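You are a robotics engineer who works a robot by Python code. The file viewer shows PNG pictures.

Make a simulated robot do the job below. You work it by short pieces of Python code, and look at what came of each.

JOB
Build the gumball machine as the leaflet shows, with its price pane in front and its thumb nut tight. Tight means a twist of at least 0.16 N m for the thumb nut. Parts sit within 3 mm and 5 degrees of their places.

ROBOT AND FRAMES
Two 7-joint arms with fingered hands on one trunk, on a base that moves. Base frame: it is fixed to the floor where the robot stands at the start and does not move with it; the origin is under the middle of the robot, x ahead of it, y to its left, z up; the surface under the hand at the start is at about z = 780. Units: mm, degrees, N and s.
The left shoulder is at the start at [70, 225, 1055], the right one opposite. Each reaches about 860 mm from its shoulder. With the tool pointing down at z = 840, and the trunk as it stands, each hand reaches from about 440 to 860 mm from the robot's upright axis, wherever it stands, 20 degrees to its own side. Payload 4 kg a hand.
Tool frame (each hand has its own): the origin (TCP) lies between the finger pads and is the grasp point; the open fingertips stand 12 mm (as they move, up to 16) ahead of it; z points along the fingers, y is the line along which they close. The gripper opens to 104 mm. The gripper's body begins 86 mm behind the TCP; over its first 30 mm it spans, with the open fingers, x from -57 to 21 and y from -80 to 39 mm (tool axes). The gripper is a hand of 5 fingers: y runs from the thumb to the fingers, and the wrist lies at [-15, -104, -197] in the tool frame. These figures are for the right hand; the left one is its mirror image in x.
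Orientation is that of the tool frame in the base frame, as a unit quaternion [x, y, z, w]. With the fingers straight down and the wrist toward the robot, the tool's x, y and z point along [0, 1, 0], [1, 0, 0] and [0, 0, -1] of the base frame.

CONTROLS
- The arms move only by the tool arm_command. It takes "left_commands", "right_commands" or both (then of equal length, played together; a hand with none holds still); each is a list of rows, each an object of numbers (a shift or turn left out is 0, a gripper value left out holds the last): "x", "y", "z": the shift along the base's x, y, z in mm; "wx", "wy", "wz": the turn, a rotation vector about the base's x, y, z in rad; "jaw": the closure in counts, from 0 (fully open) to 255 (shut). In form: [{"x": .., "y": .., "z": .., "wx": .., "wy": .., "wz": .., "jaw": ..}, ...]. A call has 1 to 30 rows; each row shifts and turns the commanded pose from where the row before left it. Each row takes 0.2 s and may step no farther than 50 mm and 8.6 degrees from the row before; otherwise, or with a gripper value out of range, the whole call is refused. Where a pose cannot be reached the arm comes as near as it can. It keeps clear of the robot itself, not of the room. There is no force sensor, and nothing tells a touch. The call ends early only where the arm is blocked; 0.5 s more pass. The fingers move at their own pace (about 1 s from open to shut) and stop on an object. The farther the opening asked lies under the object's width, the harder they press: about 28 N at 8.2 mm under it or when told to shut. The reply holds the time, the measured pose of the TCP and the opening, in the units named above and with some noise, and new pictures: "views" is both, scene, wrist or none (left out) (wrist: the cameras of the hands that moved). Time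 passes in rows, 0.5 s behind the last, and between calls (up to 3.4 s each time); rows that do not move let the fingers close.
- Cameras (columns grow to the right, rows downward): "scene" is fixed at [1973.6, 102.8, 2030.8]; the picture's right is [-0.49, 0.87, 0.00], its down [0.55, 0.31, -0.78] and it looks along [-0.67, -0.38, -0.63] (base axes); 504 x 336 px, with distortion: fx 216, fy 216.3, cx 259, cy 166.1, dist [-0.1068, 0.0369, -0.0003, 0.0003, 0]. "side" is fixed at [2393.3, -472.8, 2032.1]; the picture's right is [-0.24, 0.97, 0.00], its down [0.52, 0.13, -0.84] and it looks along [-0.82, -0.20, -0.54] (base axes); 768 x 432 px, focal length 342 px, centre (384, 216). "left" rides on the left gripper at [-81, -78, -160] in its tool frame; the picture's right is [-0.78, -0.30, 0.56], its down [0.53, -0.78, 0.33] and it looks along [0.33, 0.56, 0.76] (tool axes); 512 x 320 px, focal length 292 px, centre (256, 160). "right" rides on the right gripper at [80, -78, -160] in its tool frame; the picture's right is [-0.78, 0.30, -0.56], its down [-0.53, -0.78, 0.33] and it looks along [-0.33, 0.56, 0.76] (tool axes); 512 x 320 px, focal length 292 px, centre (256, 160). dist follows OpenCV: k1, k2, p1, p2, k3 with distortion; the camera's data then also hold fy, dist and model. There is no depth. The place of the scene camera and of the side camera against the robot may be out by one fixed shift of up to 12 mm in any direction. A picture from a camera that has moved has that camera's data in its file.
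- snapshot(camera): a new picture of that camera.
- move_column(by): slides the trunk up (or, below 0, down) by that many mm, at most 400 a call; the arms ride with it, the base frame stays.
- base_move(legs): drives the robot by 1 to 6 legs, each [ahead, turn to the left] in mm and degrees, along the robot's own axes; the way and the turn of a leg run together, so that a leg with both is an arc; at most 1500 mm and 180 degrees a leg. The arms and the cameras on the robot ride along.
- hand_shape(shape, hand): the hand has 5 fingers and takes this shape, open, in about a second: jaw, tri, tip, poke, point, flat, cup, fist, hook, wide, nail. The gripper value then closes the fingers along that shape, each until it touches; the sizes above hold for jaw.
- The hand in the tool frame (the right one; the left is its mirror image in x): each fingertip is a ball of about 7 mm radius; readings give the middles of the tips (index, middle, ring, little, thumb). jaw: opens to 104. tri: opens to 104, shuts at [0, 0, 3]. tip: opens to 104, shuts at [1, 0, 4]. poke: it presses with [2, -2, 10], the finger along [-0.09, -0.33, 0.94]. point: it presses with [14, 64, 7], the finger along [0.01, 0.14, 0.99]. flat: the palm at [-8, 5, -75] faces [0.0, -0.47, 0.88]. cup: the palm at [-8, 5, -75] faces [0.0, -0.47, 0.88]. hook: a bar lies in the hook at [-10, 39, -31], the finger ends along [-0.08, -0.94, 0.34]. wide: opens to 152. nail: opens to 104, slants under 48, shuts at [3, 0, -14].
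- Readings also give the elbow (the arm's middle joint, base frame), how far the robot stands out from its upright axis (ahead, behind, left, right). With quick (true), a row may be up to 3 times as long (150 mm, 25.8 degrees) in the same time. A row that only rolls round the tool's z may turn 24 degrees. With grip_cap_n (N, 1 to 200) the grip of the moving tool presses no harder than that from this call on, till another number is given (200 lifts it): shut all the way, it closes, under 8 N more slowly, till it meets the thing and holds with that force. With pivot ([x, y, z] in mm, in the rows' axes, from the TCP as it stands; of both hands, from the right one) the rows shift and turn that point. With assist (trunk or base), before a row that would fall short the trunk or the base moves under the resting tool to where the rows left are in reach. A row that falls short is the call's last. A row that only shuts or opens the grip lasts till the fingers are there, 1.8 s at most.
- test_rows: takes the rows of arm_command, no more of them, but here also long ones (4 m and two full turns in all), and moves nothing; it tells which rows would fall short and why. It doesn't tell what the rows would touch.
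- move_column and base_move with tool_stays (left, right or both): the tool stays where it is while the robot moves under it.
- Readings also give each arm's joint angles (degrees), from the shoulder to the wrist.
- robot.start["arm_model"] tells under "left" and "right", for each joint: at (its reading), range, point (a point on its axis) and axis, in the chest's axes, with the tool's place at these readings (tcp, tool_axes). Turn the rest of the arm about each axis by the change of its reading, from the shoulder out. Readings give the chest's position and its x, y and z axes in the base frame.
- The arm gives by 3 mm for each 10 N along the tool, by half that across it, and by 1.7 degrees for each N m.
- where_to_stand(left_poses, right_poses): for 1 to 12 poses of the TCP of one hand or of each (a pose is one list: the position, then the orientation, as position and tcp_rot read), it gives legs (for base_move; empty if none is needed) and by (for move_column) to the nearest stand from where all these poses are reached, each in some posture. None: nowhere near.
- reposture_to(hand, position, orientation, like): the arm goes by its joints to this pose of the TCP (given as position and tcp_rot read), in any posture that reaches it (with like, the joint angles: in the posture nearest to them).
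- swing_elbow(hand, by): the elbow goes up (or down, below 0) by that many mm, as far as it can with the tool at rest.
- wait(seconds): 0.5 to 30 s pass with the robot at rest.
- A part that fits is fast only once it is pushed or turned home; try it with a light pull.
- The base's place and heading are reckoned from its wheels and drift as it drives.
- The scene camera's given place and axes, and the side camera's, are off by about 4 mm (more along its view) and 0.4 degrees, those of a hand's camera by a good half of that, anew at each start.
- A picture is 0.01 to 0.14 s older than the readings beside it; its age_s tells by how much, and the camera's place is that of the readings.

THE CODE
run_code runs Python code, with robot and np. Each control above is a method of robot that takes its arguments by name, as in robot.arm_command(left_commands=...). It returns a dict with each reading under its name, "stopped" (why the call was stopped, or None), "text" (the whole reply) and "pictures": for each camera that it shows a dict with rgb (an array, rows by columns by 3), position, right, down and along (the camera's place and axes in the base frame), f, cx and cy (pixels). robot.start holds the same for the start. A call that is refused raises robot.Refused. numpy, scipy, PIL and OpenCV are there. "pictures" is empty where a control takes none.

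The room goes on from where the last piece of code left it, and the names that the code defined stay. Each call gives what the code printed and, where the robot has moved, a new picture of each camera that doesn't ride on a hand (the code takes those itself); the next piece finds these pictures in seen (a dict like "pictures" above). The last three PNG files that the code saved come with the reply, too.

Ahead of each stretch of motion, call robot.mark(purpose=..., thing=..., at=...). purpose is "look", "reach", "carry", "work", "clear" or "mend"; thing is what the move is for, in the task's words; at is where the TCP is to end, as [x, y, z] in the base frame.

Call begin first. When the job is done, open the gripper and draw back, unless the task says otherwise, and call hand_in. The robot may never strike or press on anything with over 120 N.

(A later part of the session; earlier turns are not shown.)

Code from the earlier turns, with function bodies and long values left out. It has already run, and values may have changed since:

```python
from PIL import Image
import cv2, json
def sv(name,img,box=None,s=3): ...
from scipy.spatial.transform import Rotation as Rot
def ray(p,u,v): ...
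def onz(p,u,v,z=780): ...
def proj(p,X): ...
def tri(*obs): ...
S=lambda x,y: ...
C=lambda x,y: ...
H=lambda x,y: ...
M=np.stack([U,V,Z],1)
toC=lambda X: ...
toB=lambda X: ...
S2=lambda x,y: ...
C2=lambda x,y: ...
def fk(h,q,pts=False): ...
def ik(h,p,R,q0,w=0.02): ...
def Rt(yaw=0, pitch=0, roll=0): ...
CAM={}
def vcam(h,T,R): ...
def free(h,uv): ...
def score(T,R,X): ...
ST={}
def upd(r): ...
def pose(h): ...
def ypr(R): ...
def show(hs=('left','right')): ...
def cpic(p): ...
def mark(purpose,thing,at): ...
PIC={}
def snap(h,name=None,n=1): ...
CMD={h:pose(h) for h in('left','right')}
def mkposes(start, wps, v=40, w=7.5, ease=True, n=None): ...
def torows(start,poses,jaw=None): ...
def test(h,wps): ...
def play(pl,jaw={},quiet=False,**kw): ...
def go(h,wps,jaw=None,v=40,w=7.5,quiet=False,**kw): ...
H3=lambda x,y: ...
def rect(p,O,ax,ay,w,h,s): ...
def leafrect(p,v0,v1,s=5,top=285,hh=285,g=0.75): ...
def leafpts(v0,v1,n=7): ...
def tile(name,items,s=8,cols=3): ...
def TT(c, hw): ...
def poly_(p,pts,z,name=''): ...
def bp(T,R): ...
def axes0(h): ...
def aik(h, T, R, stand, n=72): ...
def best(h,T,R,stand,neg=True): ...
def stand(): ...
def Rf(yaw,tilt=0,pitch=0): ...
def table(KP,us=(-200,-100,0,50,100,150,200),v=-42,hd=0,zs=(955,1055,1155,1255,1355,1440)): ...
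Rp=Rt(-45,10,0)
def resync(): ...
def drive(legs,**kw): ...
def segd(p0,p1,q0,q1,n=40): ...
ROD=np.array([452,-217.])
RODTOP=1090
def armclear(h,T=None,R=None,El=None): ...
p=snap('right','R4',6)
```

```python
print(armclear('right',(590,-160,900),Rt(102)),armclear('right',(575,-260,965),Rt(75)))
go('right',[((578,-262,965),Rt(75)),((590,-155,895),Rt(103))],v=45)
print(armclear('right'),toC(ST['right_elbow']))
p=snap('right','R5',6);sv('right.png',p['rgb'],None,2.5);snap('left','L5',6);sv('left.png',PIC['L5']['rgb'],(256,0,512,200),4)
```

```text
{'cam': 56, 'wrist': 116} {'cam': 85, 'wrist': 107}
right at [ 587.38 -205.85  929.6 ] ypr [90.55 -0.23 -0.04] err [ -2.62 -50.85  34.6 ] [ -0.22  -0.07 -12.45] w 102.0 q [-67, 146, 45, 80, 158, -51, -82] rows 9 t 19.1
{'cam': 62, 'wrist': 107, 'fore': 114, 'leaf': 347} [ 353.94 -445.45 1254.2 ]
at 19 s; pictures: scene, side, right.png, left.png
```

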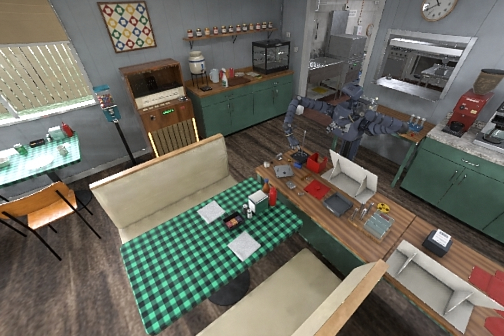

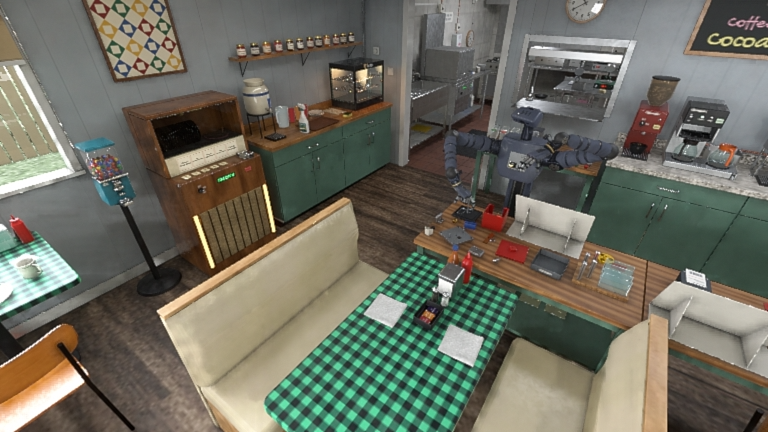

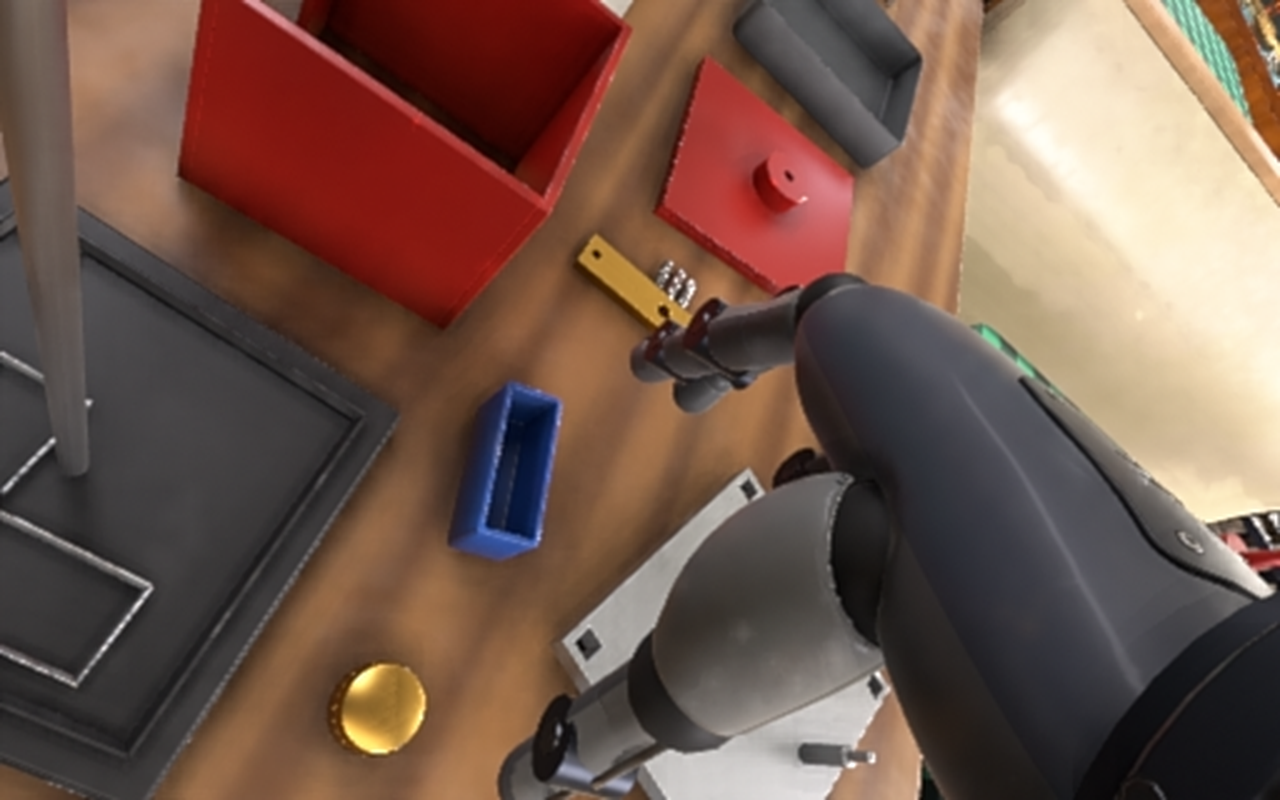

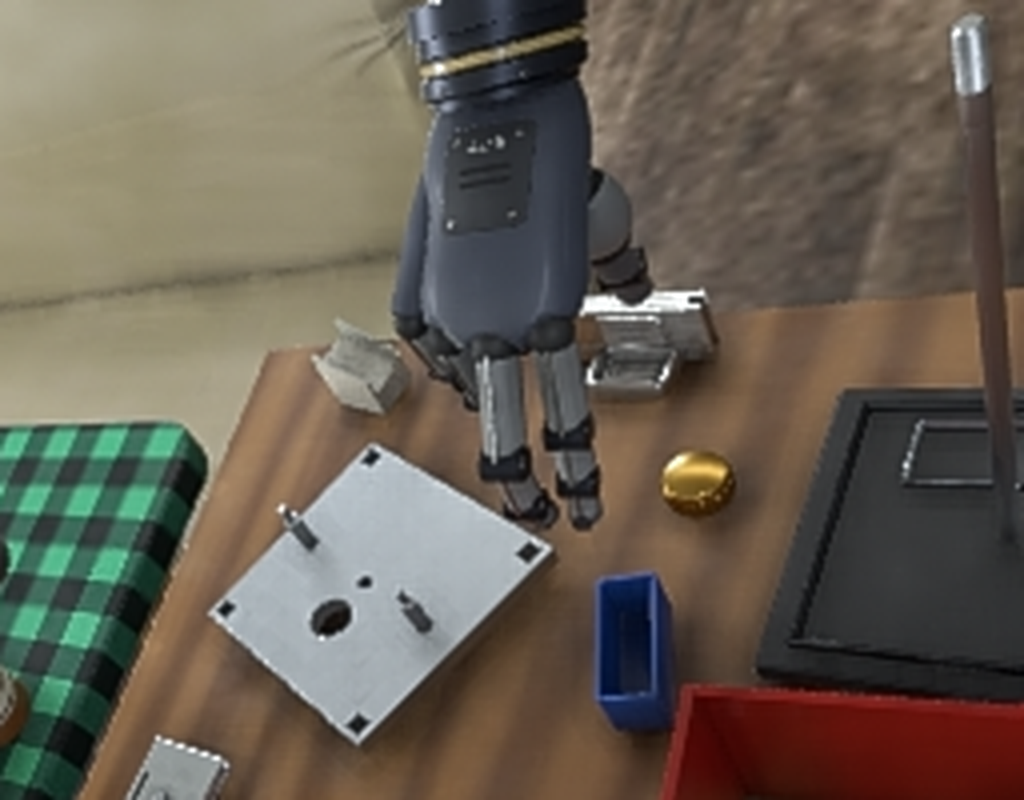

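```python
CMD['right']=pose('right')
r=test('right',[((590,-155,895),Rt(103))]);print({k:v for k,v in r.items() if k!='text'})
def fkw(h,q,st=None):
    st=st or stand();Rb=Rot.from_euler('z',st[2],degrees=True).as_matrix();o=np.array([st[0],st[1],st[3]])
    T,R,ps=fk(h,q,True);return Rb@T+o,Rb@R,ps@Rb.T+o
def sols(h,T,R,st=None,step=1,lim=5):
    r,D=aik(h,T,R,st or stand(),36)
    if r is None: print('too far',D);return
    Q,mg,El=r
    for q,m,e in list(zip(Q,mg,El))[::step]:
        if m>lim: print(q.round().astype(int),int(m),e.round().astype(int),armclear(h,T,R,e))
sols('right',(588,-165,930),Rt(100))
q0=np.array(ST['right_joint angles'])
qt,_,_=ik('right',np.array([588,-165,930])-[22,-43,1155],Rt(100.8),[90,35,-100,75,120,-70,-70])
print(qt)
for a in np.linspace(0,1,11):
    T,R,ps=fkw('right',q0+(qt-q0)*a);print(T.round(),ypr(R).round(),ps[3].round(),armclear('right',T,R,ps[3]))
```

```text
right hand would fall short: row 1 (row 1: joint 1, 2 at its end (1 is at the shoulder); short by 60.0 mm and 12.0 degrees; another posture of the arm reaches the last pose; with assist the robot looks for a place from which the rows are in reach)
right fingertips at the last pose, as now bent (base frame): [[487.0, -307.0, 892.0], [505.0, -309.0, 891.0], [511.0, -377.0, 950.0], [521.0, -380.0, 955.0], [478.0, -425.0, 892.0]]
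{'stopped': None, 'right hand would fall short': 'row 1 (row 1: joint 1, 2 at its end (1 is at the shoulder); short by 60.0 mm and 12.0 degrees; another posture of the arm reaches the last pose; with assist the robot looks for a place from which the rows are in reach)', 'right fingertips at the last pose, as now bent (base frame)': [[487.0, -307.0, 892.0], [505.0, -309.0, 891.0], [511.0, -377.0, 950.0], [521.0, -380.0, 955.0], [478.0, -425.0, 892.0]], 'pictures': {}}
[ 106   30 -125   75  151  -58  -82] 12 [ 374 -423 1229] {'cam': 53, 'wrist': 112, 'fore': 96, 'leaf': 313}
[ 100   33 -113   75  140  -62  -76] 23 [ 372 -436 1201] {'cam': 53, 'wrist': 112, 'fore': 94, 'leaf': 313}
[  94   35 -101   75  130  -66  -71] 33 [ 371 -444 1170] {'cam': 53, 'wrist': 112, 'fore': 92, 'leaf': 313}
[ 86  35 -89  75 121 -71 -67] 42 [ 369 -446 1139] {'cam': 53, 'wrist': 112, 'fore': 89, 'leaf': 313}
[ 79  34 -77  75 113 -77 -64] 38 [ 367 -443 1108] {'cam': 53, 'wrist': 112, 'fore': 85, 'leaf': 313}
[ 73  33 -65  75 104 -83 -62] 32 [ 365 -435 1078] {'cam': 53, 'wrist': 112, 'fore': 80, 'leaf': 313}
[ 67  30 -54  75  97 -89 -61] 26 [ 364 -421 1050] {'cam': 53, 'wrist': 112, 'fore': 74, 'leaf': 313}
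[ 62  26 -44  75  89 -95 -61] 19 [ 362 -403 1025] {'cam': 53, 'wrist': 112, 'fore': 67, 'leaf': 313}
[  57   21  -34   75   81 -101  -61] 13 [ 361 -381 1003] {'cam': 53, 'wrist': 112, 'fore': 58, 'leaf': 312}
[  54   16  -25   75   73 -107  -63] 7 [ 360 -355  985] {'cam': 53, 'wrist': 112, 'fore': 46, 'leaf': 308}
[ 112   26 -135   75  -17   56   91] 11 [ 375 -406 1255] {'cam': 53, 'wrist': 112, 'fore': 97, 'leaf': 313}
[ 106   30 -125   75  -29   58   98] 22 [ 374 -423 1229] {'cam': 53, 'wrist': 112, 'fore': 96, 'leaf': 313}
[ 100   33 -113   75  -40   62  104] 33 [ 372 -436 1201] {'cam': 53, 'wrist': 112, 'fore': 94, 'leaf': 313}
[  94   35 -101   75  -50   66  109] 45 [ 371 -444 1170] {'cam': 53, 'wrist': 112, 'fore': 92, 'leaf': 313}
[ 86  35 -89  75 -59  71 113] 43 [ 369 -446 1139] {'cam': 53, 'wrist': 112, 'fore': 89, 'leaf': 313}
[ 79  34 -77  75 -67  77 116] 38 [ 367 -443 1108] {'cam': 53, 'wrist': 112, 'fore': 85, 'leaf': 313}
[ 73  33 -65  75 -76  83 118] 32 [ 365 -435 1078] {'cam': 53, 'wrist': 112, 'fore': 80, 'leaf': 313}
[ 67  30 -54  75 -83  89 119] 26 [ 364 -421 1050] {'cam': 53, 'wrist': 112, 'fore': 74, 'leaf': 313}
[ 62  26 -44  75 -91  95 119] 19 [ 362 -403 1025] {'cam': 53, 'wrist': 112, 'fore': 67, 'leaf': 313}
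[ 57  21 -34  75 -99 101 119] 13 [ 361 -381 1003] {'cam': 53, 'wrist': 112, 'fore': 58, 'leaf': 312}
[  54   16  -25   75 -107  107  117] 7 [ 360 -355  985] {'cam': 53, 'wrist': 112, 'fore': 46, 'leaf': 308}
[ 90.14  35.89 -95.33  75.29 125.92 -69.1  -69.51]
[ 587. -206.  930.] [91. -0. -0.] [ 353. -443. 1255.] {'cam': 61, 'wrist': 106, 'fore': 113, 'leaf': 346}
[ 603. -364.  987.] [76. -6. -7.] [ 286. -496. 1296.] {'cam': 172, 'wrist': 181, 'fore': 219, 'leaf': 482}
[ 571. -493. 1022.] [ 62.  -6. -10.] [ 212. -540. 1301.] {'cam': 270, 'wrist': 273, 'fore': 315, 'leaf': 594}
[ 520. -576. 1015.] [51. -1. -9.] [ 149. -573. 1274.] {'cam': 340, 'wrist': 344, 'fore': 385, 'leaf': 667}
[ 482. -603.  972.] [45.  4. -4.] [ 110. -593. 1221.] {'cam': 375, 'wrist': 379, 'fore': 418, 'leaf': 699}
[ 474. -576.  916.] [44. 10.  3.] [ 104. -599. 1159.] {'cam': 372, 'wrist': 370, 'fore': 415, 'leaf': 694}
[ 495. -506.  873.] [48. 15.  9.] [ 131. -592. 1102.] {'cam': 329, 'wrist': 316, 'fore': 375, 'leaf': 653}
[ 529. -410.  857.] [58. 19. 12.] [ 186. -573. 1068.] {'cam': 259, 'wrist': 238, 'fore': 303, 'leaf': 584}
[ 558. -311.  869.] [72. 19. 10.] [ 253. -541. 1065.] {'cam': 180, 'wrist': 163, 'fore': 222, 'leaf': 494}
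[ 576. -227.  897.] [87. 13.  5.] [ 319. -500. 1095.] {'cam': 108, 'wrist': 118, 'fore': 149, 'leaf': 400}
[ 588. -173.  932.] [100.  -0.  -0.] [ 367. -450. 1156.] {'cam': 58, 'wrist': 111, 'fore': 96, 'leaf': 320}
at 19 s; pictures: scene, side
```

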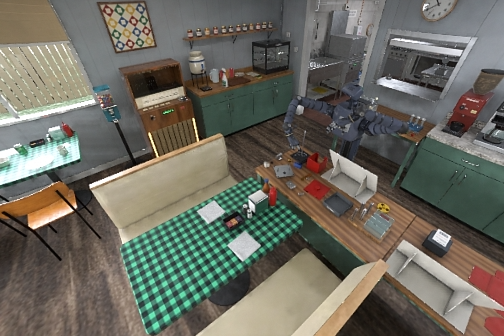

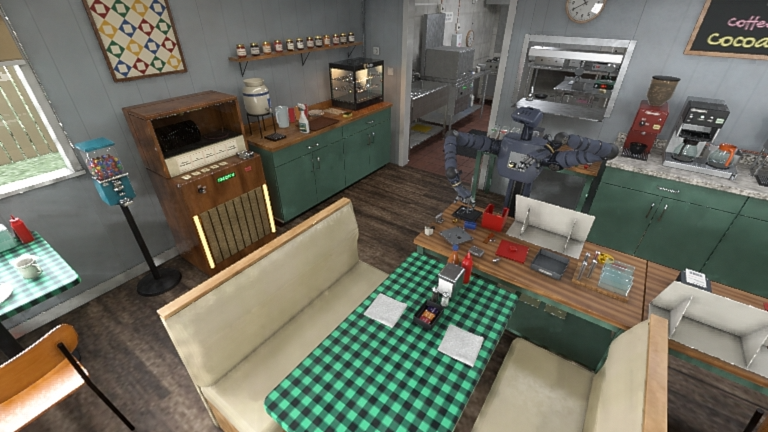

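```python
def testp(pl):
    out=True
    N=max(len(p) for p in pl.values())
    if N>30:
        idx=np.unique(np.linspace(0,N-1,30).round().astype(int))
    else: idx=np.arange(N)
    r=robot.test_rows(**{h+'_commands':torows(CMD[h],[p[min(i,len(p)-1)] for i in idx]) for h,p in pl.items()})
    ok='every row is in reach' in r['text']
    if not ok: print('TEST:',r['text'][:600])
    return ok
def play(pl,jaw={},quiet=False,check=True,**kw):
    if check and not testp(pl): raise RuntimeError('not in reach')
    N=max(len(p) for p in pl.values())
    rows={h:torows(CMD[h],list(p)+[p[-1]]*(N-len(p)),(list(jaw[h])+[None]*N if hasattr(jaw.get(h),'__len__') else jaw.get(h))) for h,p in pl.items()}
    for i in range(0,N,30):
        r=upd(robot.arm_command(**{h+'_commands':rw[i:i+30] for h,rw in rows.items()},**kw))
        extra=[k for k in r if k not in robot.start and k not in('pictures',)]
        if extra: print('EXTRA',{k:r[k] for k in extra})
        if r['stopped']: break
    bad=False
    for h,p in pl.items():
        CMD[h]=p[-1];T,R=pose(h)
        e=T-CMD[h][0];ea=np.degrees(Rot.from_matrix(R@CMD[h][1].T).as_rotvec())
        if not quiet: print(h,'at',T.round(1),'ypr',ypr(R).round(1),'err',e.round(1),ea.round(1),'w',ST[h+'_gripper_width'],'q',np.round(ST[h+'_joint angles']).astype(int).tolist(),'elb',toC(ST[h+'_elbow']).round().astype(int),armclear(h),'n',N,'t',ST['time_s'])
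        if r['stopped'] or np.linalg.norm(e)>12: CMD[h]=(T,R);bad=True
    if bad: print('STOPPED/SHORT',r['stopped'],r['text'][:300]);raise RuntimeError('stopped')
    return r
mark('mend','arm posture for the coin box',[450,-440,980])
go('right',[((450,-440,980),Rt(55))],v=48)
q0=np.array(ST['right_joint angles'])
sols('right',(500,-400,965),Rt(65))
```

```text
EXTRA {"right joints allow a turn about the tool's z of": [200.0, -150.0]}
right at [ 449.1 -441.8  980.2] ypr [55.3  0.5 -0.1] err [-0.9 -1.8  0.2] [ 0.3 -0.4  0.3] w 102.0 q [-11, 85, 19, 108, 112, -70, -42] elb [  98 -600 1128] {'cam': 253, 'wrist': 221, 'fore': 281, 'leaf': 566} n 7 t 21.0
[ 105  -15  106  100  -82 -108 -146] 7 [ 406 -204 1230] {'cam': 208, 'wrist': 183, 'fore': 84, 'leaf': 281}
[ 112  -13  114  100  -88 -100 -147] 10 [ 398 -218 1267] {'cam': 208, 'wrist': 183, 'fore': 116, 'leaf': 314}
[ 118   -9  122  100  -95  -92 -146] 13 [ 385 -236 1301] {'cam': 208, 'wrist': 183, 'fore': 146, 'leaf': 352}
[ 124   -5  129  100 -101  -84 -145] 17 [ 371 -259 1330] {'cam': 208, 'wrist': 183, 'fore': 171, 'leaf': 391}
[ 130    0  136  100 -107  -77 -143] 10 [ 353 -286 1354] {'cam': 208, 'wrist': 183, 'fore': 193, 'leaf': 431}
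[ 129   75 -135  100  129  -58  -57] 11 [ 173 -584 1206] {'cam': 208, 'wrist': 183, 'fore': 239, 'leaf': 522}
[ 101   78 -101  100  120  -64  -52] 43 [ 172 -589 1166] {'cam': 208, 'wrist': 183, 'fore': 239, 'leaf': 522}
[ 66  77 -60 100 113 -71 -48] 43 [ 173 -587 1126] {'cam': 208, 'wrist': 183, 'fore': 239, 'leaf': 522}
[ 45  72 -34 100 106 -78 -45] 36 [ 179 -580 1087] {'cam': 208, 'wrist': 183, 'fore': 239, 'leaf': 522}
[ 36  65 -19 100  99 -86 -44] 28 [ 188 -567 1050] {'cam': 208, 'wrist': 183, 'fore': 239, 'leaf': 522}
[ 33  58  -9 100  93 -94 -43] 21 [ 200 -548 1016] {'cam': 208, 'wrist': 183, 'fore': 239, 'leaf': 522}
[  32   51   -1  100   87 -102  -43] 13 [ 214 -525  986] {'cam': 208, 'wrist': 183, 'fore': 237, 'leaf': 522}
[  32   43    5  100   80 -110  -44] 5 [ 232 -498  962] {'cam': 208, 'wrist': 183, 'fore': 232, 'leaf': 518}
[105 -15 106 100  98 108  34] 7 [ 406 -204 1230] {'cam': 208, 'wrist': 183, 'fore': 84, 'leaf': 281}
[112 -13 114 100  92 100  33] 10 [ 398 -218 1267] {'cam': 208, 'wrist': 183, 'fore': 116, 'leaf': 314}
[118  -9 122 100  85  92  34] 13 [ 385 -236 1301] {'cam': 208, 'wrist': 183, 'fore': 146, 'leaf': 352}
[124  -5 129 100  79  84  35] 17 [ 371 -259 1330] {'cam': 208, 'wrist': 183, 'fore': 171, 'leaf': 391}
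[130   0 136 100  73  77  37] 10 [ 353 -286 1354] {'cam': 208, 'wrist': 183, 'fore': 193, 'leaf': 431}
[ 129   75 -135  100  -51   58  123] 11 [ 173 -584 1206] {'cam': 208, 'wrist': 183, 'fore': 239, 'leaf': 522}
[ 101   78 -101  100  -60   64  128] 43 [ 172 -589 1166] {'cam': 208, 'wrist': 183, 'fore': 239, 'leaf': 522}
[ 66  77 -60 100 -67  71 132] 39 [ 173 -587 1126] {'cam': 208, 'wrist': 183, 'fore': 239, 'leaf': 522}
[ 45  72 -34 100 -74  78 135] 36 [ 179 -580 1087] {'cam': 208, 'wrist': 183, 'fore': 239, 'leaf': 522}
[ 36  65 -19 100 -81  86 136] 28 [ 188 -567 1050] {'cam': 208, 'wrist': 183, 'fore': 239, 'leaf': 522}
[ 33  58  -9 100 -87  94 137] 21 [ 200 -548 1016] {'cam': 208, 'wrist': 183, 'fore': 239, 'leaf': 522}
[ 32  51  -1 100 -93 102 137] 13 [ 214 -525  986] {'cam': 208, 'wrist': 183, 'fore': 237, 'leaf': 522}
[  32   43    5  100 -100  110  136] 5 [ 232 -498  962] {'cam': 208, 'wrist': 183, 'fore': 232, 'leaf': 518}
[-32 118  13 100 151 -47 -72] 13 [ 188 -558 1280] {'cam': 208, 'wrist': 183, 'fore': 239, 'leaf': 522}
[-37 111  25 100 139 -52 -63] 25 [ 179 -574 1244] {'cam': 208, 'wrist': 183, 'fore': 239, 'leaf': 522}
[-51 105  45 100 129 -58 -57] 14 [ 173 -584 1206] {'cam': 208, 'wrist': 183, 'fore': 239, 'leaf': 522}
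[-30 140  -8 100  13  44  75] 6 [ 232 -483 1362] {'cam': 208, 'wrist': 183, 'fore': 239, 'leaf': 522}
[-29 133  -2 100  -2  43  87] 13 [ 215 -512 1340] {'cam': 208, 'wrist': 183, 'fore': 239, 'leaf': 522}
[-30 126   5 100 -16  44  98] 21 [ 200 -537 1313] {'cam': 208, 'wrist': 183, 'fore': 239, 'leaf': 522}
[-32 118  13 100 -29  47 108] 28 [ 188 -558 1280] {'cam': 208, 'wrist': 183, 'fore': 239, 'leaf': 522}
[-37 111  25 100 -41  52 117] 28 [ 179 -574 1244] {'cam': 208, 'wrist': 183, 'fore': 239, 'leaf': 522}
[-51 105  45 100 -51  58 123] 14 [ 173 -584 1206] {'cam': 208, 'wrist': 183, 'fore': 239, 'leaf': 522}
at 21 s; pictures: scene, side
```

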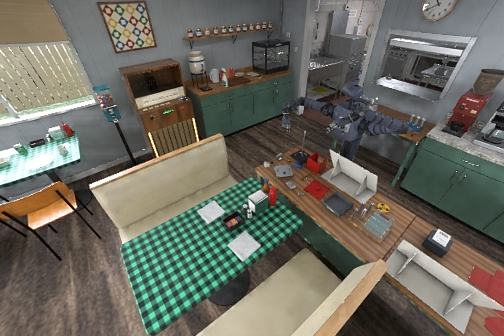

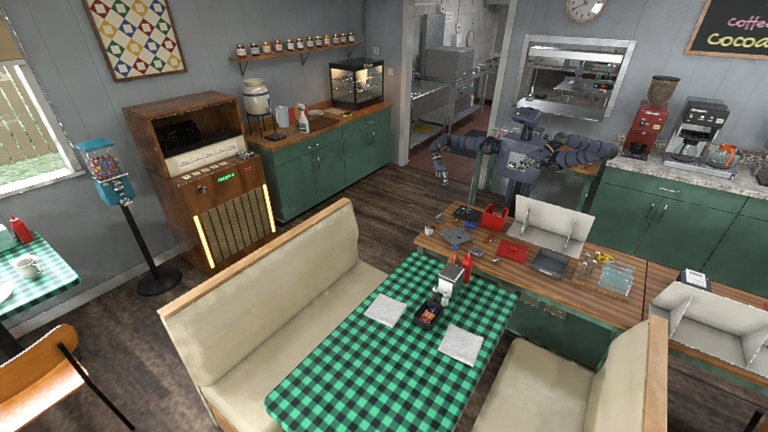

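```python
def repost(h,T,R,like):
    b=bp(T,R);r=upd(robot.reposture_to(hand=h,position=b[:3],orientation=b[3:],like=[float(x) for x in like]));CMD[h]=(np.array(T,float),R);show([h]);print(armclear(h));return r
qt=np.array([66,77,-60,100,113,-71,-48.])
print([fkw('right',q0+(qt-q0)*a)[0].round().tolist() for a in np.linspace(0,1,5)])
mark('reach','coin box',[585,-145,803])
repost('right',(500,-400,965),Rt(65),qt)
go('right',[((575,-270,935),Rt(88)),((589,-152,875),Rt(103))],v=45)
p=snap('right','R6',6);sv('right.png',p['rgb'],None,2.5)
```

```text
[[450.0, -440.0, 979.0], [459.0, -432.0, 971.0], [472.0, -418.0, 965.0], [486.0, -404.0, 964.0], [499.0, -395.0, 968.0]]
right [ 500.59 -400.    964.7 ] ypr [64.82 -0.15  0.06] w 102.0 q [61.4, 76.2, -54.9, 99.4, 111.2, -72.2, -47.2] elb [ 177.74 -586.2  1121.4 ]
t 23.7 chest [  23.45  -42.29 1156.1 ] head -0.8 stopped None
{'cam': 207, 'wrist': 183, 'fore': 238, 'leaf': 522}
EXTRA {"right joints allow a turn about the tool's z of": [230.0, -100.0]}
right at [ 592.3 -151.6  872.7] ypr [102.8  -0.    0.1] err [ 3.3  0.4 -2.3] [-0.   0.1 -0.2] w 102.0 q [68, 28, -66, 70, 102, -81, -68] elb [ 369 -414 1053] {'cam': 56, 'wrist': 120, 'fore': 68, 'leaf': 295} n 8 t 25.8
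at 26 s; pictures: scene, side, right.png
```

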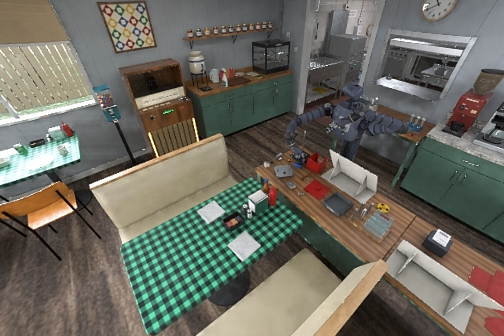

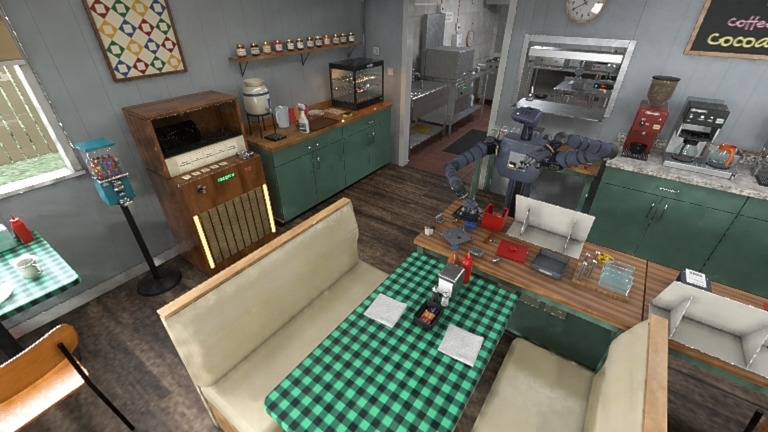

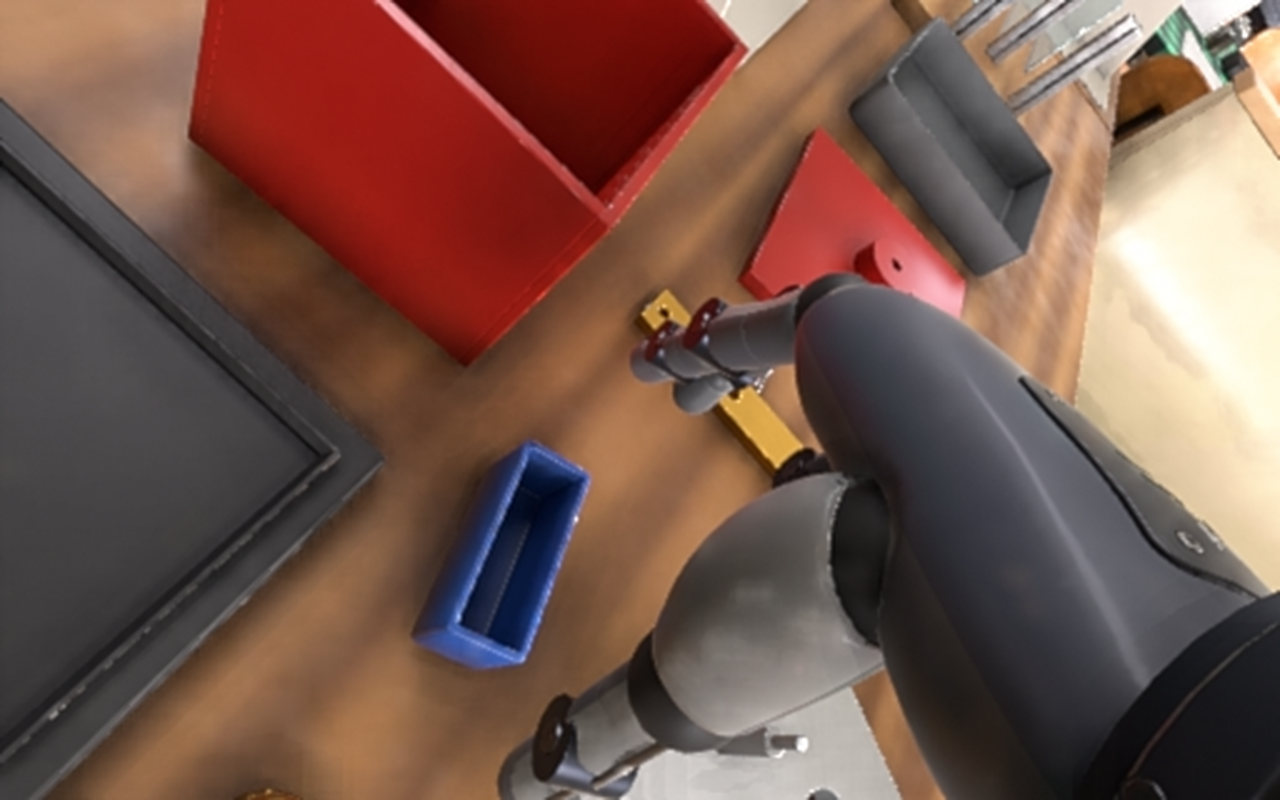

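```python
lib=r'''
from scipy.ndimage import map_coordinates
PAR={};GRP={};OBJ={};INST={}
def par(n,x,sig,mean=None):
    x=np.array(x,float);PAR[n]=dict(x=x,m=x.copy() if mean is None else np.array(mean,float),s=np.broadcast_to(np.array(sig,float),x.shape).copy())
def rv(a): return cv2.Rodrigues(np.radians(np.asarray(a,float)))[0]
def Rz(a):
    c,s=np.cos(np.radians(a)),np.sin(np.radians(a));return np.array([[c,-s,0],[s,c,0],[0,0,1.]])
def addpic(n,st):
    p=PIC[n];h=p['hand'];A=np.stack([p['right'],p['down'],p['along']],1);c,An=CAM[h]
    R2=Rot.from_matrix(A@An.T);T2=p['position']-R2.apply(c)
    p['Tm']=(T2+p['T'])/2;p['Rm']=Rot.concatenate([R2,Rot.from_matrix(p['R'])]).mean().as_matrix();p['st']=st;p['name']=n
    par('pic_'+n,np.zeros(6),[.7,.7,.7,.09,.09,.09])
def s2w(st,T,R):
    s=PAR['st_%s'%st]['x'];Q=Rz(s[2]);o=np.array([450,-217,0.]);return Q@(T-o)+o+[s[0],s[1],0],Q@R
def w2s(st,T,R):
    s=PAR['st_%s'%st]['x'];Q=Rz(s[2]);o=np.array([450,-217,0.]);return Q.T@(np.array(T,float)-o-[s[0],s[1],0])+o,Q.T@R
def toolof(n):
    p=PIC[n];e=PAR['pic_'+n]['x'];return s2w(p['st'],p['Tm']+e[:3],rv(e[3:])@p['Rm'])
def cam(n):
    p=PIC[n];T,R=toolof(n);c,A=CAM[p['hand']];e=PAR['cam_'+p['hand']]['x'];A=R@A@rv(e[3:6])
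    return dict(position=T+R@(c+e[:3]),right=A[:,0],down=A[:,1],along=A[:,2],f=292.*(1+e[6]/100),cx=255.5,cy=159.5,rgb=p['rgb'])
def obj(n,fn,**dims):
    OBJ[n]=dict(fn=fn,keys=list(dims));par('d_'+n,[v[0] for v in dims.values()],[v[1] for v in dims.values()])
class NS(dict): __getattr__=dict.__getitem__
def dims(o,x=None): return NS(zip(OBJ[o]['keys'],PAR['d_'+o]['x'] if x is None else x))
def inst(n,o,x,sig=(20,20,.01,10,.01,.01),on='table',R0=None):
    # pose [x,y,z,yaw,rx,ry] in the frame 'on': table, another instance, or 'tool'
    INST[n]=dict(o=o,on=on,R0=np.eye(3) if R0 is None else R0);par('p_'+n,x,sig)
def ipose(n,pic=None):
    I=INST[n];x=PAR['p_'+n]['x'];T=x[:3].copy();R=Rz(x[3])@rv([x[4],x[5],0])@I['R0']
    if I['on']=='table': T[2]+=PAR['table']['x'][0];return T,R
    if I['on']=='world': return T,R
    Tp,Rp=toolof(pic) if I['on']=='tool' else (toolof(I['on'][1:]) if I['on'][0]=='@' else ipose(I['on'],pic))
    return Tp+Rp@T,Rp@R
def ideps(n):
    I=INST[n];on=I['on']
    return ['p_'+n]+(['table'] if on=='table' else [] if on in('tool','world') else ['pic_'+on[1:],'st_%s'%PIC[on[1:]]['st']] if on[0]=='@' else ideps(on))
def rectE(name,x0,x1,y0,y1,z):
    return {name+'F':[(x0,y0,z),(x0,y1,z)],name+'B':[(x1,y0,z),(x1,y1,z)],name+'R':[(x0,y0,z),(x1,y0,z)],name+'L':[(x0,y1,z),(x1,y1,z)]}
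def vertE(name,x0,x1,y0,y1,z0,z1):
    return {name+a+b:[(x,y,z0),(x,y,z1)] for a,x in(('F',x0),('B',x1)) for b,y in(('R',y0),('L',y1))}
def boxE(name,x0,x1,y0,y1,z0,z1):
    return {**rectE(name+'t',x0,x1,y0,y1,z1),**rectE(name+'b',x0,x1,y0,y1,z0),**vertE(name+'v',x0,x1,y0,y1,z0,z1)}
def circ(c,r,ax=2,n=25):
    a=np.linspace(0,2*np.pi,n);P=np.zeros((n,3));P[:,(ax+1)%3]=r*np.cos(a);P[:,(ax+2)%3]=r*np.sin(a);return P+c
def sil(name,c,r,l,cp,ax=2):
    c=np.array(c,float);e=np.eye(3)[ax];d=cp-c;d=d-e*(d@e);D=np.linalg.norm(d);d/=D;n=np.cross(e,d);k=min(r/D,.9)
    return {name+s:[c+r*(g*n*np.sqrt(1-k*k)+d*k),c+r*(g*n*np.sqrt(1-k*k)+d*k)+e*l] for s,g in(('a',1),('b',-1))}
def geom(i,n,x=None,cp=None):
    o=INST[i]['o']
    if cp is None: T,R=ipose(i,n);cp=R.T@(cam(n)['position']-T)
    g=OBJ[o]['fn'](dims(o,x),cp);g['cp']=cp;return g
def hidden(P,cp,boxes,eps=.35):
    h=np.zeros(len(P),bool);d=cp-P;d[np.abs(d)<1e-9]=1e-9
    for b in boxes:
        if len(b)==4:
            cx,cy,r,(z0,z1)=b;r-=eps;q=P[:,:2]-[cx,cy];A=(d[:,:2]**2).sum(1);B=(q*d[:,:2]).sum(1);D=B*B-A*((q*q).sum(1)-r*r);sq=np.sqrt(np.maximum(D,0))
            ta,tb=(z0+eps-P[:,2])/d[:,2],(z1-eps-P[:,2])/d[:,2];t0=np.maximum((-B-sq)/A,np.minimum(ta,tb));t1=np.minimum((-B+sq)/A,np.maximum(ta,tb));h|=(D>0)&(t1>np.maximum(t0,0))&(t0<1);continue
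        lo=np.array(b[0::2])+eps;hi=np.array(b[1::2])-eps;a=(lo-P)/d;c=(hi-P)/d
        t0=np.minimum(a,c).max(1);t1=np.maximum(a,c).min(1);h|=(t1>np.maximum(t0,0))&(t0<1)
    return h
def interp(L,t):
    L=np.asarray(L,float);return np.stack([np.interp(t,np.arange(len(L)),L[:,k]) for k in range(3)],1)
def samples(i,n,step=1.5,occ=(),only=None,skip=(),usemask=True):
    c=cam(n);T,R=ipose(i,n);g=geom(i,n);out=[]
    for k,L in g['e'].items():
        if only and not any(k.startswith(s) for s in only): continue
        if any(k.startswith(s) for s in skip): continue
        W=np.asarray(L,float)@R.T+T
        if ((W-c['position'])@c['along']).min()<15: continue
        ln=np.linalg.norm(np.diff(proj(c,W),axis=0),axis=1).sum();m=int(min(ln/step,300))
        if m<1: continue
        t=(np.arange(m)+.5)/m*(len(W)-1);P=interp(L,t);X=P@R.T+T;uv=proj(c,X);tg=proj(c,interp(W,t+.01))-proj(c,interp(W,t-.01));tg/=np.linalg.norm(tg,axis=1)[:,None]+1e-12
        ok=~hidden(P,g['cp'],g.get('b',[]))&(uv[:,0]>2)&(uv[:,0]<509)&(uv[:,1]>2)&(uv[:,1]<317)
        for j in occ:
            if j!=i: Tj,Rj=ipose(j,n);gj=geom(j,n);ok&=~hidden((X-Tj)@Rj,gj['cp'],gj.get('b',[]),-1)
        if usemask:
            mk=PIC[n].get('mask')
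            ok&=(free(PIC[n]['hand'],uv)>2) if mk is None else mk[uv[:,1].clip(0,319).astype(int),uv[:,0].clip(0,511).astype(int)]>0
        if ok.any(): out.append((k,t[ok],uv[ok],tg[ok]))
    return out,g
def mkgrp(key,i,n,sel,uv,nr,sig,g):
    o=INST[i]['o'];x=PAR['d_'+o]['x'].copy()
    def loc(x):
        gg=geom(i,n,x,g['cp']);return np.vstack([interp(gg['e'][k],t) if t is not None else np.array([gg['p'][k]],float) for k,t in sel])
    P=loc(x);J=np.stack([(loc(x+.01*e)-P)/.01 for e in np.eye(len(x))],-1) if len(x) else np.zeros(P.shape+(0,))
    GRP[key]=dict(i=i,n=n,P=P,J=J,x=x,uv=np.array(uv,float),nr=nr,sig=sig,names=sum([[k]*(1 if t is None else len(t)) for k,t in sel],[]))
def clicks(i,n,sig=.6,**kw):
    mkgrp((i,n,'c'),i,n,[(k,None) for k in kw],list(kw.values()),None,sig,geom(i,n))
def edges(i,n,r=2.5,thr=5,sig=.9,sep=2.2,**kw):
    S,g=samples(i,n,**kw)
    if not S: GRP.pop((i,n,'e'),None);return 0
    kw2=dict(kw);kw2.pop('only',None);kw2.pop('skip',None);SA,_=samples(i,n,**kw2)
    img=PIC[n]['rgb'].astype(float);s=np.arange(-r-1,r+1.01,.25);sel=[];UV=[];NR=[]
    for k,t,uv,tg in S:
        nr=np.c_[-tg[:,1],tg[:,0]];oth=[u for kk,_,u,_ in SA if kk!=k]
        ok=np.linalg.norm(uv[:,None]-np.vstack(oth)[None],axis=2).min(1)>sep if oth and sep else np.ones(len(t),bool)
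        pr=0
        for a in(-1,0,1):
            q=uv[:,None]+nr[:,None]*s[None,:,None]+tg[:,None]*a;pr=pr+np.stack([map_coordinates(img[...,ch],[q[...,1],q[...,0]],order=1,mode='nearest') for ch in range(3)],-1)/3
        if k.startswith('~'): G=(pr[:,4:-4]-(pr[:,:-8]+pr[:,8:])/2).mean(2).clip(0)
        else: G=np.linalg.norm(pr[:,6:-2]-pr[:,2:-6],axis=2)/1.7
        ss=s[4:-4];j=(G*np.exp(-.5*(ss/r)**2)).argmax(1);ar=np.arange(len(j));pk=G[ar,j];ok&=(pk>thr)&(j>0)&(j<len(ss)-1)
        w=np.clip(G-.6*pk[:,None],0,None)*(np.abs(ss[None]-ss[j][:,None])<1.1);off=(w*ss).sum(1)/(w.sum(1)+1e-9)
        if ok.any(): sel.append((k,t[ok]));UV.append((uv+nr*off[:,None])[ok]);NR.append(nr[ok])
    if not sel: GRP.pop((i,n,'e'),None);return 0
    mkgrp((i,n,'e'),i,n,sel,np.vstack(UV),np.vstack(NR),sig,g);return sum(map(len,UV))
def gres(G):
    T,R=ipose(G['i'],G['n']);P=G['P']+G['J']@(PAR['d_'+INST[G['i']]['o']]['x']-G['x']);d=proj(cam(G['n']),P@R.T+T)-G['uv']
    return d.ravel() if G['nr'] is None else (d*G['nr']).sum(1)
def gdeps(G):
    p=PIC[G['n']];return list(dict.fromkeys(['cam_'+p['hand'],'pic_'+G['n'],'st_%s'%p['st'],'d_'+INST[G['i']]['o']]+ideps(G['i'])))
COV={}
def solve(free_=None,it=4,pics=None):
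    Gs=[G for G in GRP.values() if pics is None or G['n'] in pics]
    names=list(dict.fromkeys(sum([gdeps(G) for G in Gs],[])))
    if free_ is not None: names=[n for n in names if any(n==f or (f.endswith('*') and n.startswith(f[:-1])) for f in free_)]
    ix={};N=0
    for n in names: ix[n]=np.arange(N,N+len(PAR[n]['x']));N+=len(ix[n])
    for _ in range(it):
        Hs=np.zeros((N,N));b=np.zeros(N)
        for n in names: P=PAR[n];Hs[ix[n],ix[n]]+=1/P['s']**2;b[ix[n]]-=(P['x']-P['m'])/P['s']**2
        for G in Gs:
            dp=[n for n in gdeps(G) if n in ix]
            if not dp: continue
            r0=gres(G);J=[]
            for n in dp:
                x=PAR[n]['x']
                for k in range(len(x)):
                    if PAR[n]['s'][k]<.02: J.append(0*r0);continue
                    x[k]+=1e-3;J.append((gres(G)-r0)/1e-3);x[k]-=1e-3
            J=np.array(J).T;w=1/G['sig']**2/(1+(r0/(.6 if G['nr'] is not None else 2.5))**2);ii=np.concatenate([ix[n] for n in dp])
            Hs[np.ix_(ii,ii)]+=J.T@(J*w[:,None]);b[ii]-=J.T@(w*r0)
        C=np.linalg.inv(Hs);dx=C@b
        for n in names: PAR[n]['x']+=dx[ix[n]];COV[n]=np.sqrt(np.diag(C)[ix[n]])
def rep(*ns):
    for n in ns:
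        x=PAR[n]['x'];s=COV.get(n,0*x)
        if n.startswith('d_'): print(n,' '.join('%s=%.2f(%.2f)'%t for t in zip(OBJ[n[2:]]['keys'],x,s)))
        else: print(n,x.round(2),'+-',s.round(2))
def resrep(f=lambda k:True,det=False):
    for k,G in GRP.items():
        if f(k):
            r=gres(G)
            if det and G['nr'] is not None: nm=np.array(G['names']);print(k,{a:(round(float(np.median(r[nm==a])),2),int((nm==a).sum())) for a in dict.fromkeys(G['names'])})
            else: print(k,len(r),'med|r| %.2f'%np.median(np.abs(r)),r.round(1) if det else '',end='; ')
    print()
def ov(n,insts=(),box=None,size=700,gam=1,occ=(),pad=8,col=None,grid=False,**kw):
    SS=[samples(i,n,step=.8,occ=occ,usemask=False,**kw)[0] for i in insts]
    if box is None:
        a=np.vstack([s[2] for s in SS[0]]);c=(a.min(0)+a.max(0))/2;hw=(a.max(0)-a.min(0)).max()/2+pad;box=(c[0]-hw,c[1]-hw,c[0]+hw,c[1]+hw)
    elif len(box)==3: box=(box[0]-box[2],box[1]-box[2],box[0]+box[2],box[1]+box[2])
    box=[int(round(b)) for b in box];s=size/max(box[2]-box[0],box[3]-box[1])
    im=Image.fromarray(((PIC[n]['rgb']/255.)**gam*255).astype(np.uint8)).crop(box);im=np.array(im.resize((int(round(im.width*s)),int(round(im.height*s))),Image.BICUBIC))
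    for S,cl in zip(SS,col or [(0,255,0),(255,0,255),(0,255,255),(255,255,0)]*4):
        for k,t,uv,tg in S:
            for q in ((uv-box[:2]+.5)*s-.5)[::1 if s>5 else 2]: cv2.circle(im,(int(round(q[0]*4)),int(round(q[1]*4))),4,cl,-1,cv2.LINE_AA,2)
    cv2.putText(im,'%s %s x%.2f'%(n,box[:2],s),(4,14),0,.5,(255,255,0),1,cv2.LINE_AA)
    LAST.append((box,s));return im
LAST=[]
def sheet(name,ims,cols=2):
    global SHEET
    h=max(i.shape[0] for i in ims);w=max(i.shape[1] for i in ims);W=np.zeros((h*((len(ims)+cols-1)//cols),w*min(cols,len(ims)),3),np.uint8)
    for k,i in enumerate(ims): W[h*(k//cols):h*(k//cols)+i.shape[0],w*(k%cols):w*(k%cols)+i.shape[1]]=i
    Image.fromarray(W).save(name);SHEETS[name[0]]=(LAST[-len(ims):],w,h,cols)
SHEETS={}
def px(sh,x,y):
    L,w,h,cols=SHEETS[sh];box,s=L[int(y//h)*cols+int(x//w)];return (box[0]+(x%w+.5)/s-.5,box[1]+(y%h+.5)/s-.5)
'''
open('lib.py','w').write(lib);exec(lib)
for h,k in(('left','left0'),('right','right0')):
    PIC[k]['hand']=h;PIC[k]['T']=toC(robot.start[h+'_position']);PIC[k]['R']=M.T@Rot.from_quat(robot.start[h+'_tcp_rot']).as_matrix()
for h in CAM:
    ps=[p for p in PIC.values() if p.get('hand')==h]
    CAM[h]=(np.mean([p['R'].T@(p['position']-p['T']) for p in ps],0),Rot.from_matrix([p['R'].T@np.stack([p['right'],p['down'],p['along']],1) for p in ps]).mean().as_matrix());print(CAM[h][0])
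    par('cam_'+h,np.zeros(7),[2.5,2.5,2.5,.35,.35,.35,.05])
par('table',[780],4);par('st_0',[0,0,0],[8,8,1]);par('st_1',[0,0,0],[8,8,1]);par('st_2',[0,0,0],.001)
for n,s in dict(left0=0,right0=0,L1=1,R1=1,L2=1,L3=2,R3=2,R4=2,R5=2,R6=2,L4=2,L5=2).items(): addpic(n,s)
def corners(name,x0,x1,y0,y1,z): return {name+a+b:(x,y,z) for a,x in(('F',x0),('B',x1)) for b,y in(('R',y0),('L',y1))}
def m_deck(d,cp):
    e={**boxE('o',-d.a,d.a,-d.a,d.a,d.z0,d.h),'hole':circ((0,0,d.h),d.r),'big':circ((-d.bx,0,d.h),d.br)};b=[(-d.a,d.a,-d.a,d.a,d.z0,d.h)]
    for k,(x,y,z) in corners('s',-d.s,d.s,-d.s,d.s,d.h).items(): e.update(rectE(k,x-d.sw,x+d.sw,y-d.sw,y+d.sw,z))
    for k,g in(('L',1),('R',-1)): e.update(sil('pin'+k,(0,g*d.py,d.h+1),d.pr,d.ph-2,cp));b+=[(0,g*d.py,d.pr,(d.h,d.h+d.ph)),(0,g*d.py,2,(d.h,d.h+d.pt))]
    return dict(e=e,b=b,p={**corners('t',-d.a,d.a,-d.a,d.a,d.h),**corners('s',-d.s,d.s,-d.s,d.s,d.h),'hole':(0,0,d.h),'big':(-d.bx,0,d.h),'tipL':(0,d.py,d.h+d.pt),'tipR':(0,-d.py,d.h+d.pt)})
obj('deck',m_deck,a=(75,3),h=(14,5),z0=(3,3),r=(4.5,1),bx=(25,4),br=(12,2),s=(65,3),sw=(5,1),py=(50,3),pr=(4,1),ph=(20,4),pt=(30,5))
inst('deck0','deck',[745,-168,0,-118+180+180-0,0,0])
PAR['p_deck0']['x'][3]=PAR['p_deck0']['m'][3]=-118
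def m_body(d,cp):
    a,w,h,s=d.a,d.w,d.h,d.s;i=a-w
    e={**boxE('o',-a,a,-a,a,0,h),**rectE('it',-i,i,-i,i,h)};e.pop('otF');e.pop('itF')
    for k,g in(('L',1),('R',-1)):
        e.update({'otF'+k:[(-a,g*s,h),(-a,g*a,h)],'itF'+k:[(-i,g*s,h),(-i,g*i,h)],'so'+k:[(-a,g*s,d.sb),(-a,g*s,h)],'si'+k:[(-i,g*s,d.sb),(-i,g*s,h)],'st'+k:[(-a,g*s,h),(-i,g*s,h)]})
    e['sbo']=[(-a,-s,d.sb),(-a,s,d.sb)];e['sbi']=[(-i,-s,d.sb),(-i,s,d.sb)]
    return dict(e=e,b=[(i,a,-a,a,0,h),(-a,a,i,a,0,h),(-a,a,-a,-i,0,h),(-a,-i,s,a,0,h),(-a,-i,-a,-s,0,h),(-a,-i,-a,a,0,d.sb)],p={**corners('t',-a,a,-a,a,h),**corners('b',-a,a,-a,a,0),'sL':(-a,s,h),'sR':(-a,-s,h)})
obj('body',m_body,a=(61,3),w=(4,1),h=(110,6),s=(31,2),sb=(10,4));inst('body0','body',[466,-38,0,4.5,0,0])
def m_box(d,cp):
    l,w,h,t=d.l,d.w,d.h,d.t
    return dict(e={**boxE('o',-l,l,-w,w,0,h),**rectE('it',-l+t,l-t,-w+t,w-t,h)},b=[(-l,l,-w,w,0,h)],p={**corners('t',-l,l,-w,w,h),**corners('b',-l,l,-w,w,0)})
obj('box',m_box,l=(33,3),w=(14,2),h=(32,5),t=(2,1));inst('box0','box',[585,-145,0,104,0,0])
def m_base(d,cp):
    a,h=d.a,d.h;e={**boxE('o',-a,a,-a,a,d.z0,h),**rectE('~p1',d.x0,d.x1,-d.y1,d.y1,h+d.ph),**rectE('~p2',d.x2,d.x3,d.y2,d.y3,h+d.ph),**sil('rod',(0,0,h+3),d.r,d.H-h-25,cp),**sil('thr',(0,0,d.H-20),d.r2,17,cp),**rectE('rim',-d.ri,d.ri,-d.ri,d.ri,h+d.rh)}
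    return dict(e=e,b=[(-a,a,-a,a,0,h),(0,0,d.r-.5,(0,d.H))],p={**corners('t',-a,a,-a,a,h),**corners('p1',d.x0,d.x1,-d.y1,d.y1,h+d.ph),**corners('p2',d.x2,d.x3,d.y2,d.y3,h+d.ph),'foot':(0,0,h),'top':(0,0,d.H)})
obj('base',m_base,a=(77,3),h=(12,4),z0=(0,2),ph=(2,1.5),x0=(-48,3),x1=(-6,3),y1=(18,2),x2=(-32,4),x3=(42,4),y2=(-55,3),y3=(-22,3),r=(4,1),r2=(4,1),H=(305,10),ri=(64,3),rh=(3,2));inst('base','base',[451,-217,0,-1,0,0])
def m_bar(d,cp):
    return dict(e={**boxE('o',-d.w,d.w,-d.l,d.l,-d.t,0),'hole':circ((0,0,0),d.r),'hL':circ((0,d.py,0),d.r2,n=13),'hR':circ((0,-d.py,0),d.r2,n=13)},b=[(-d.w,d.w,-d.l,d.l,-d.t,0)],p={**corners('t',-d.w,d.w,-d.l,d.l,0),'hole':(0,0,0),'hL':(0,d.py,0),'hR':(0,-d.py,0)})
obj('bar',m_bar,w=(12,2),l=(58,3),t=(4,2),r=(4.5,1),r2=(2.5,1),py=(50,3));inst('bar0','bar',[628,0,10,-94,0,0],[20,20,6,10,6,6])
H2=lambda x,y:(x/2-.25,y/2-.25);H=lambda x,y:((x+.5)/2.5-.5,(y+.5)/2.5-.5)
print({k:(ipose('deck0')[0]+ipose('deck0')[1]@v).round().tolist() for k,v in geom('deck0','R4')['p'].items()})
print({k:(ipose('bar0')[0]+ipose('bar0')[1]@v).round().tolist() for k,v in geom('bar0','R4')['p'].items()})
print(onz(PIC['right0'],*H(521,314),795))
```

```text
[ -80.96  -77.71 -160.06]
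[  80.48  -77.35 -159.52]
{'tFR': [714.0, -67.0, 794.0], 'tFL': [846.0, -137.0, 794.0], 'tBR': [644.0, -199.0, 794.0], 'tBL': [776.0, -269.0, 794.0], 'sFR': [718.0, -80.0, 794.0], 'sFL': [833.0, -141.0, 794.0], 'sBR': [657.0, -195.0, 794.0], 'sBL': [772.0, -256.0, 794.0], 'hole': [745.0, -168.0, 794.0], 'big': [757.0, -146.0, 794.0], 'tipL': [789.0, -191.0, 824.0], 'tipR': [701.0, -145.0, 824.0]}
{'tFR': [571.0, 16.0, 790.0], 'tFL': [687.0, 8.0, 790.0], 'tBR': [569.0, -8.0, 790.0], 'tBL': [685.0, -16.0, 790.0], 'hole': [628.0, 0.0, 790.0], 'hL': [678.0, -3.0, 790.0], 'hR': [578.0, 3.0, 790.0]}
[ 755.89 -138.35  795.  ]
at 26 s; pictures: none, as the robot has not moved
```

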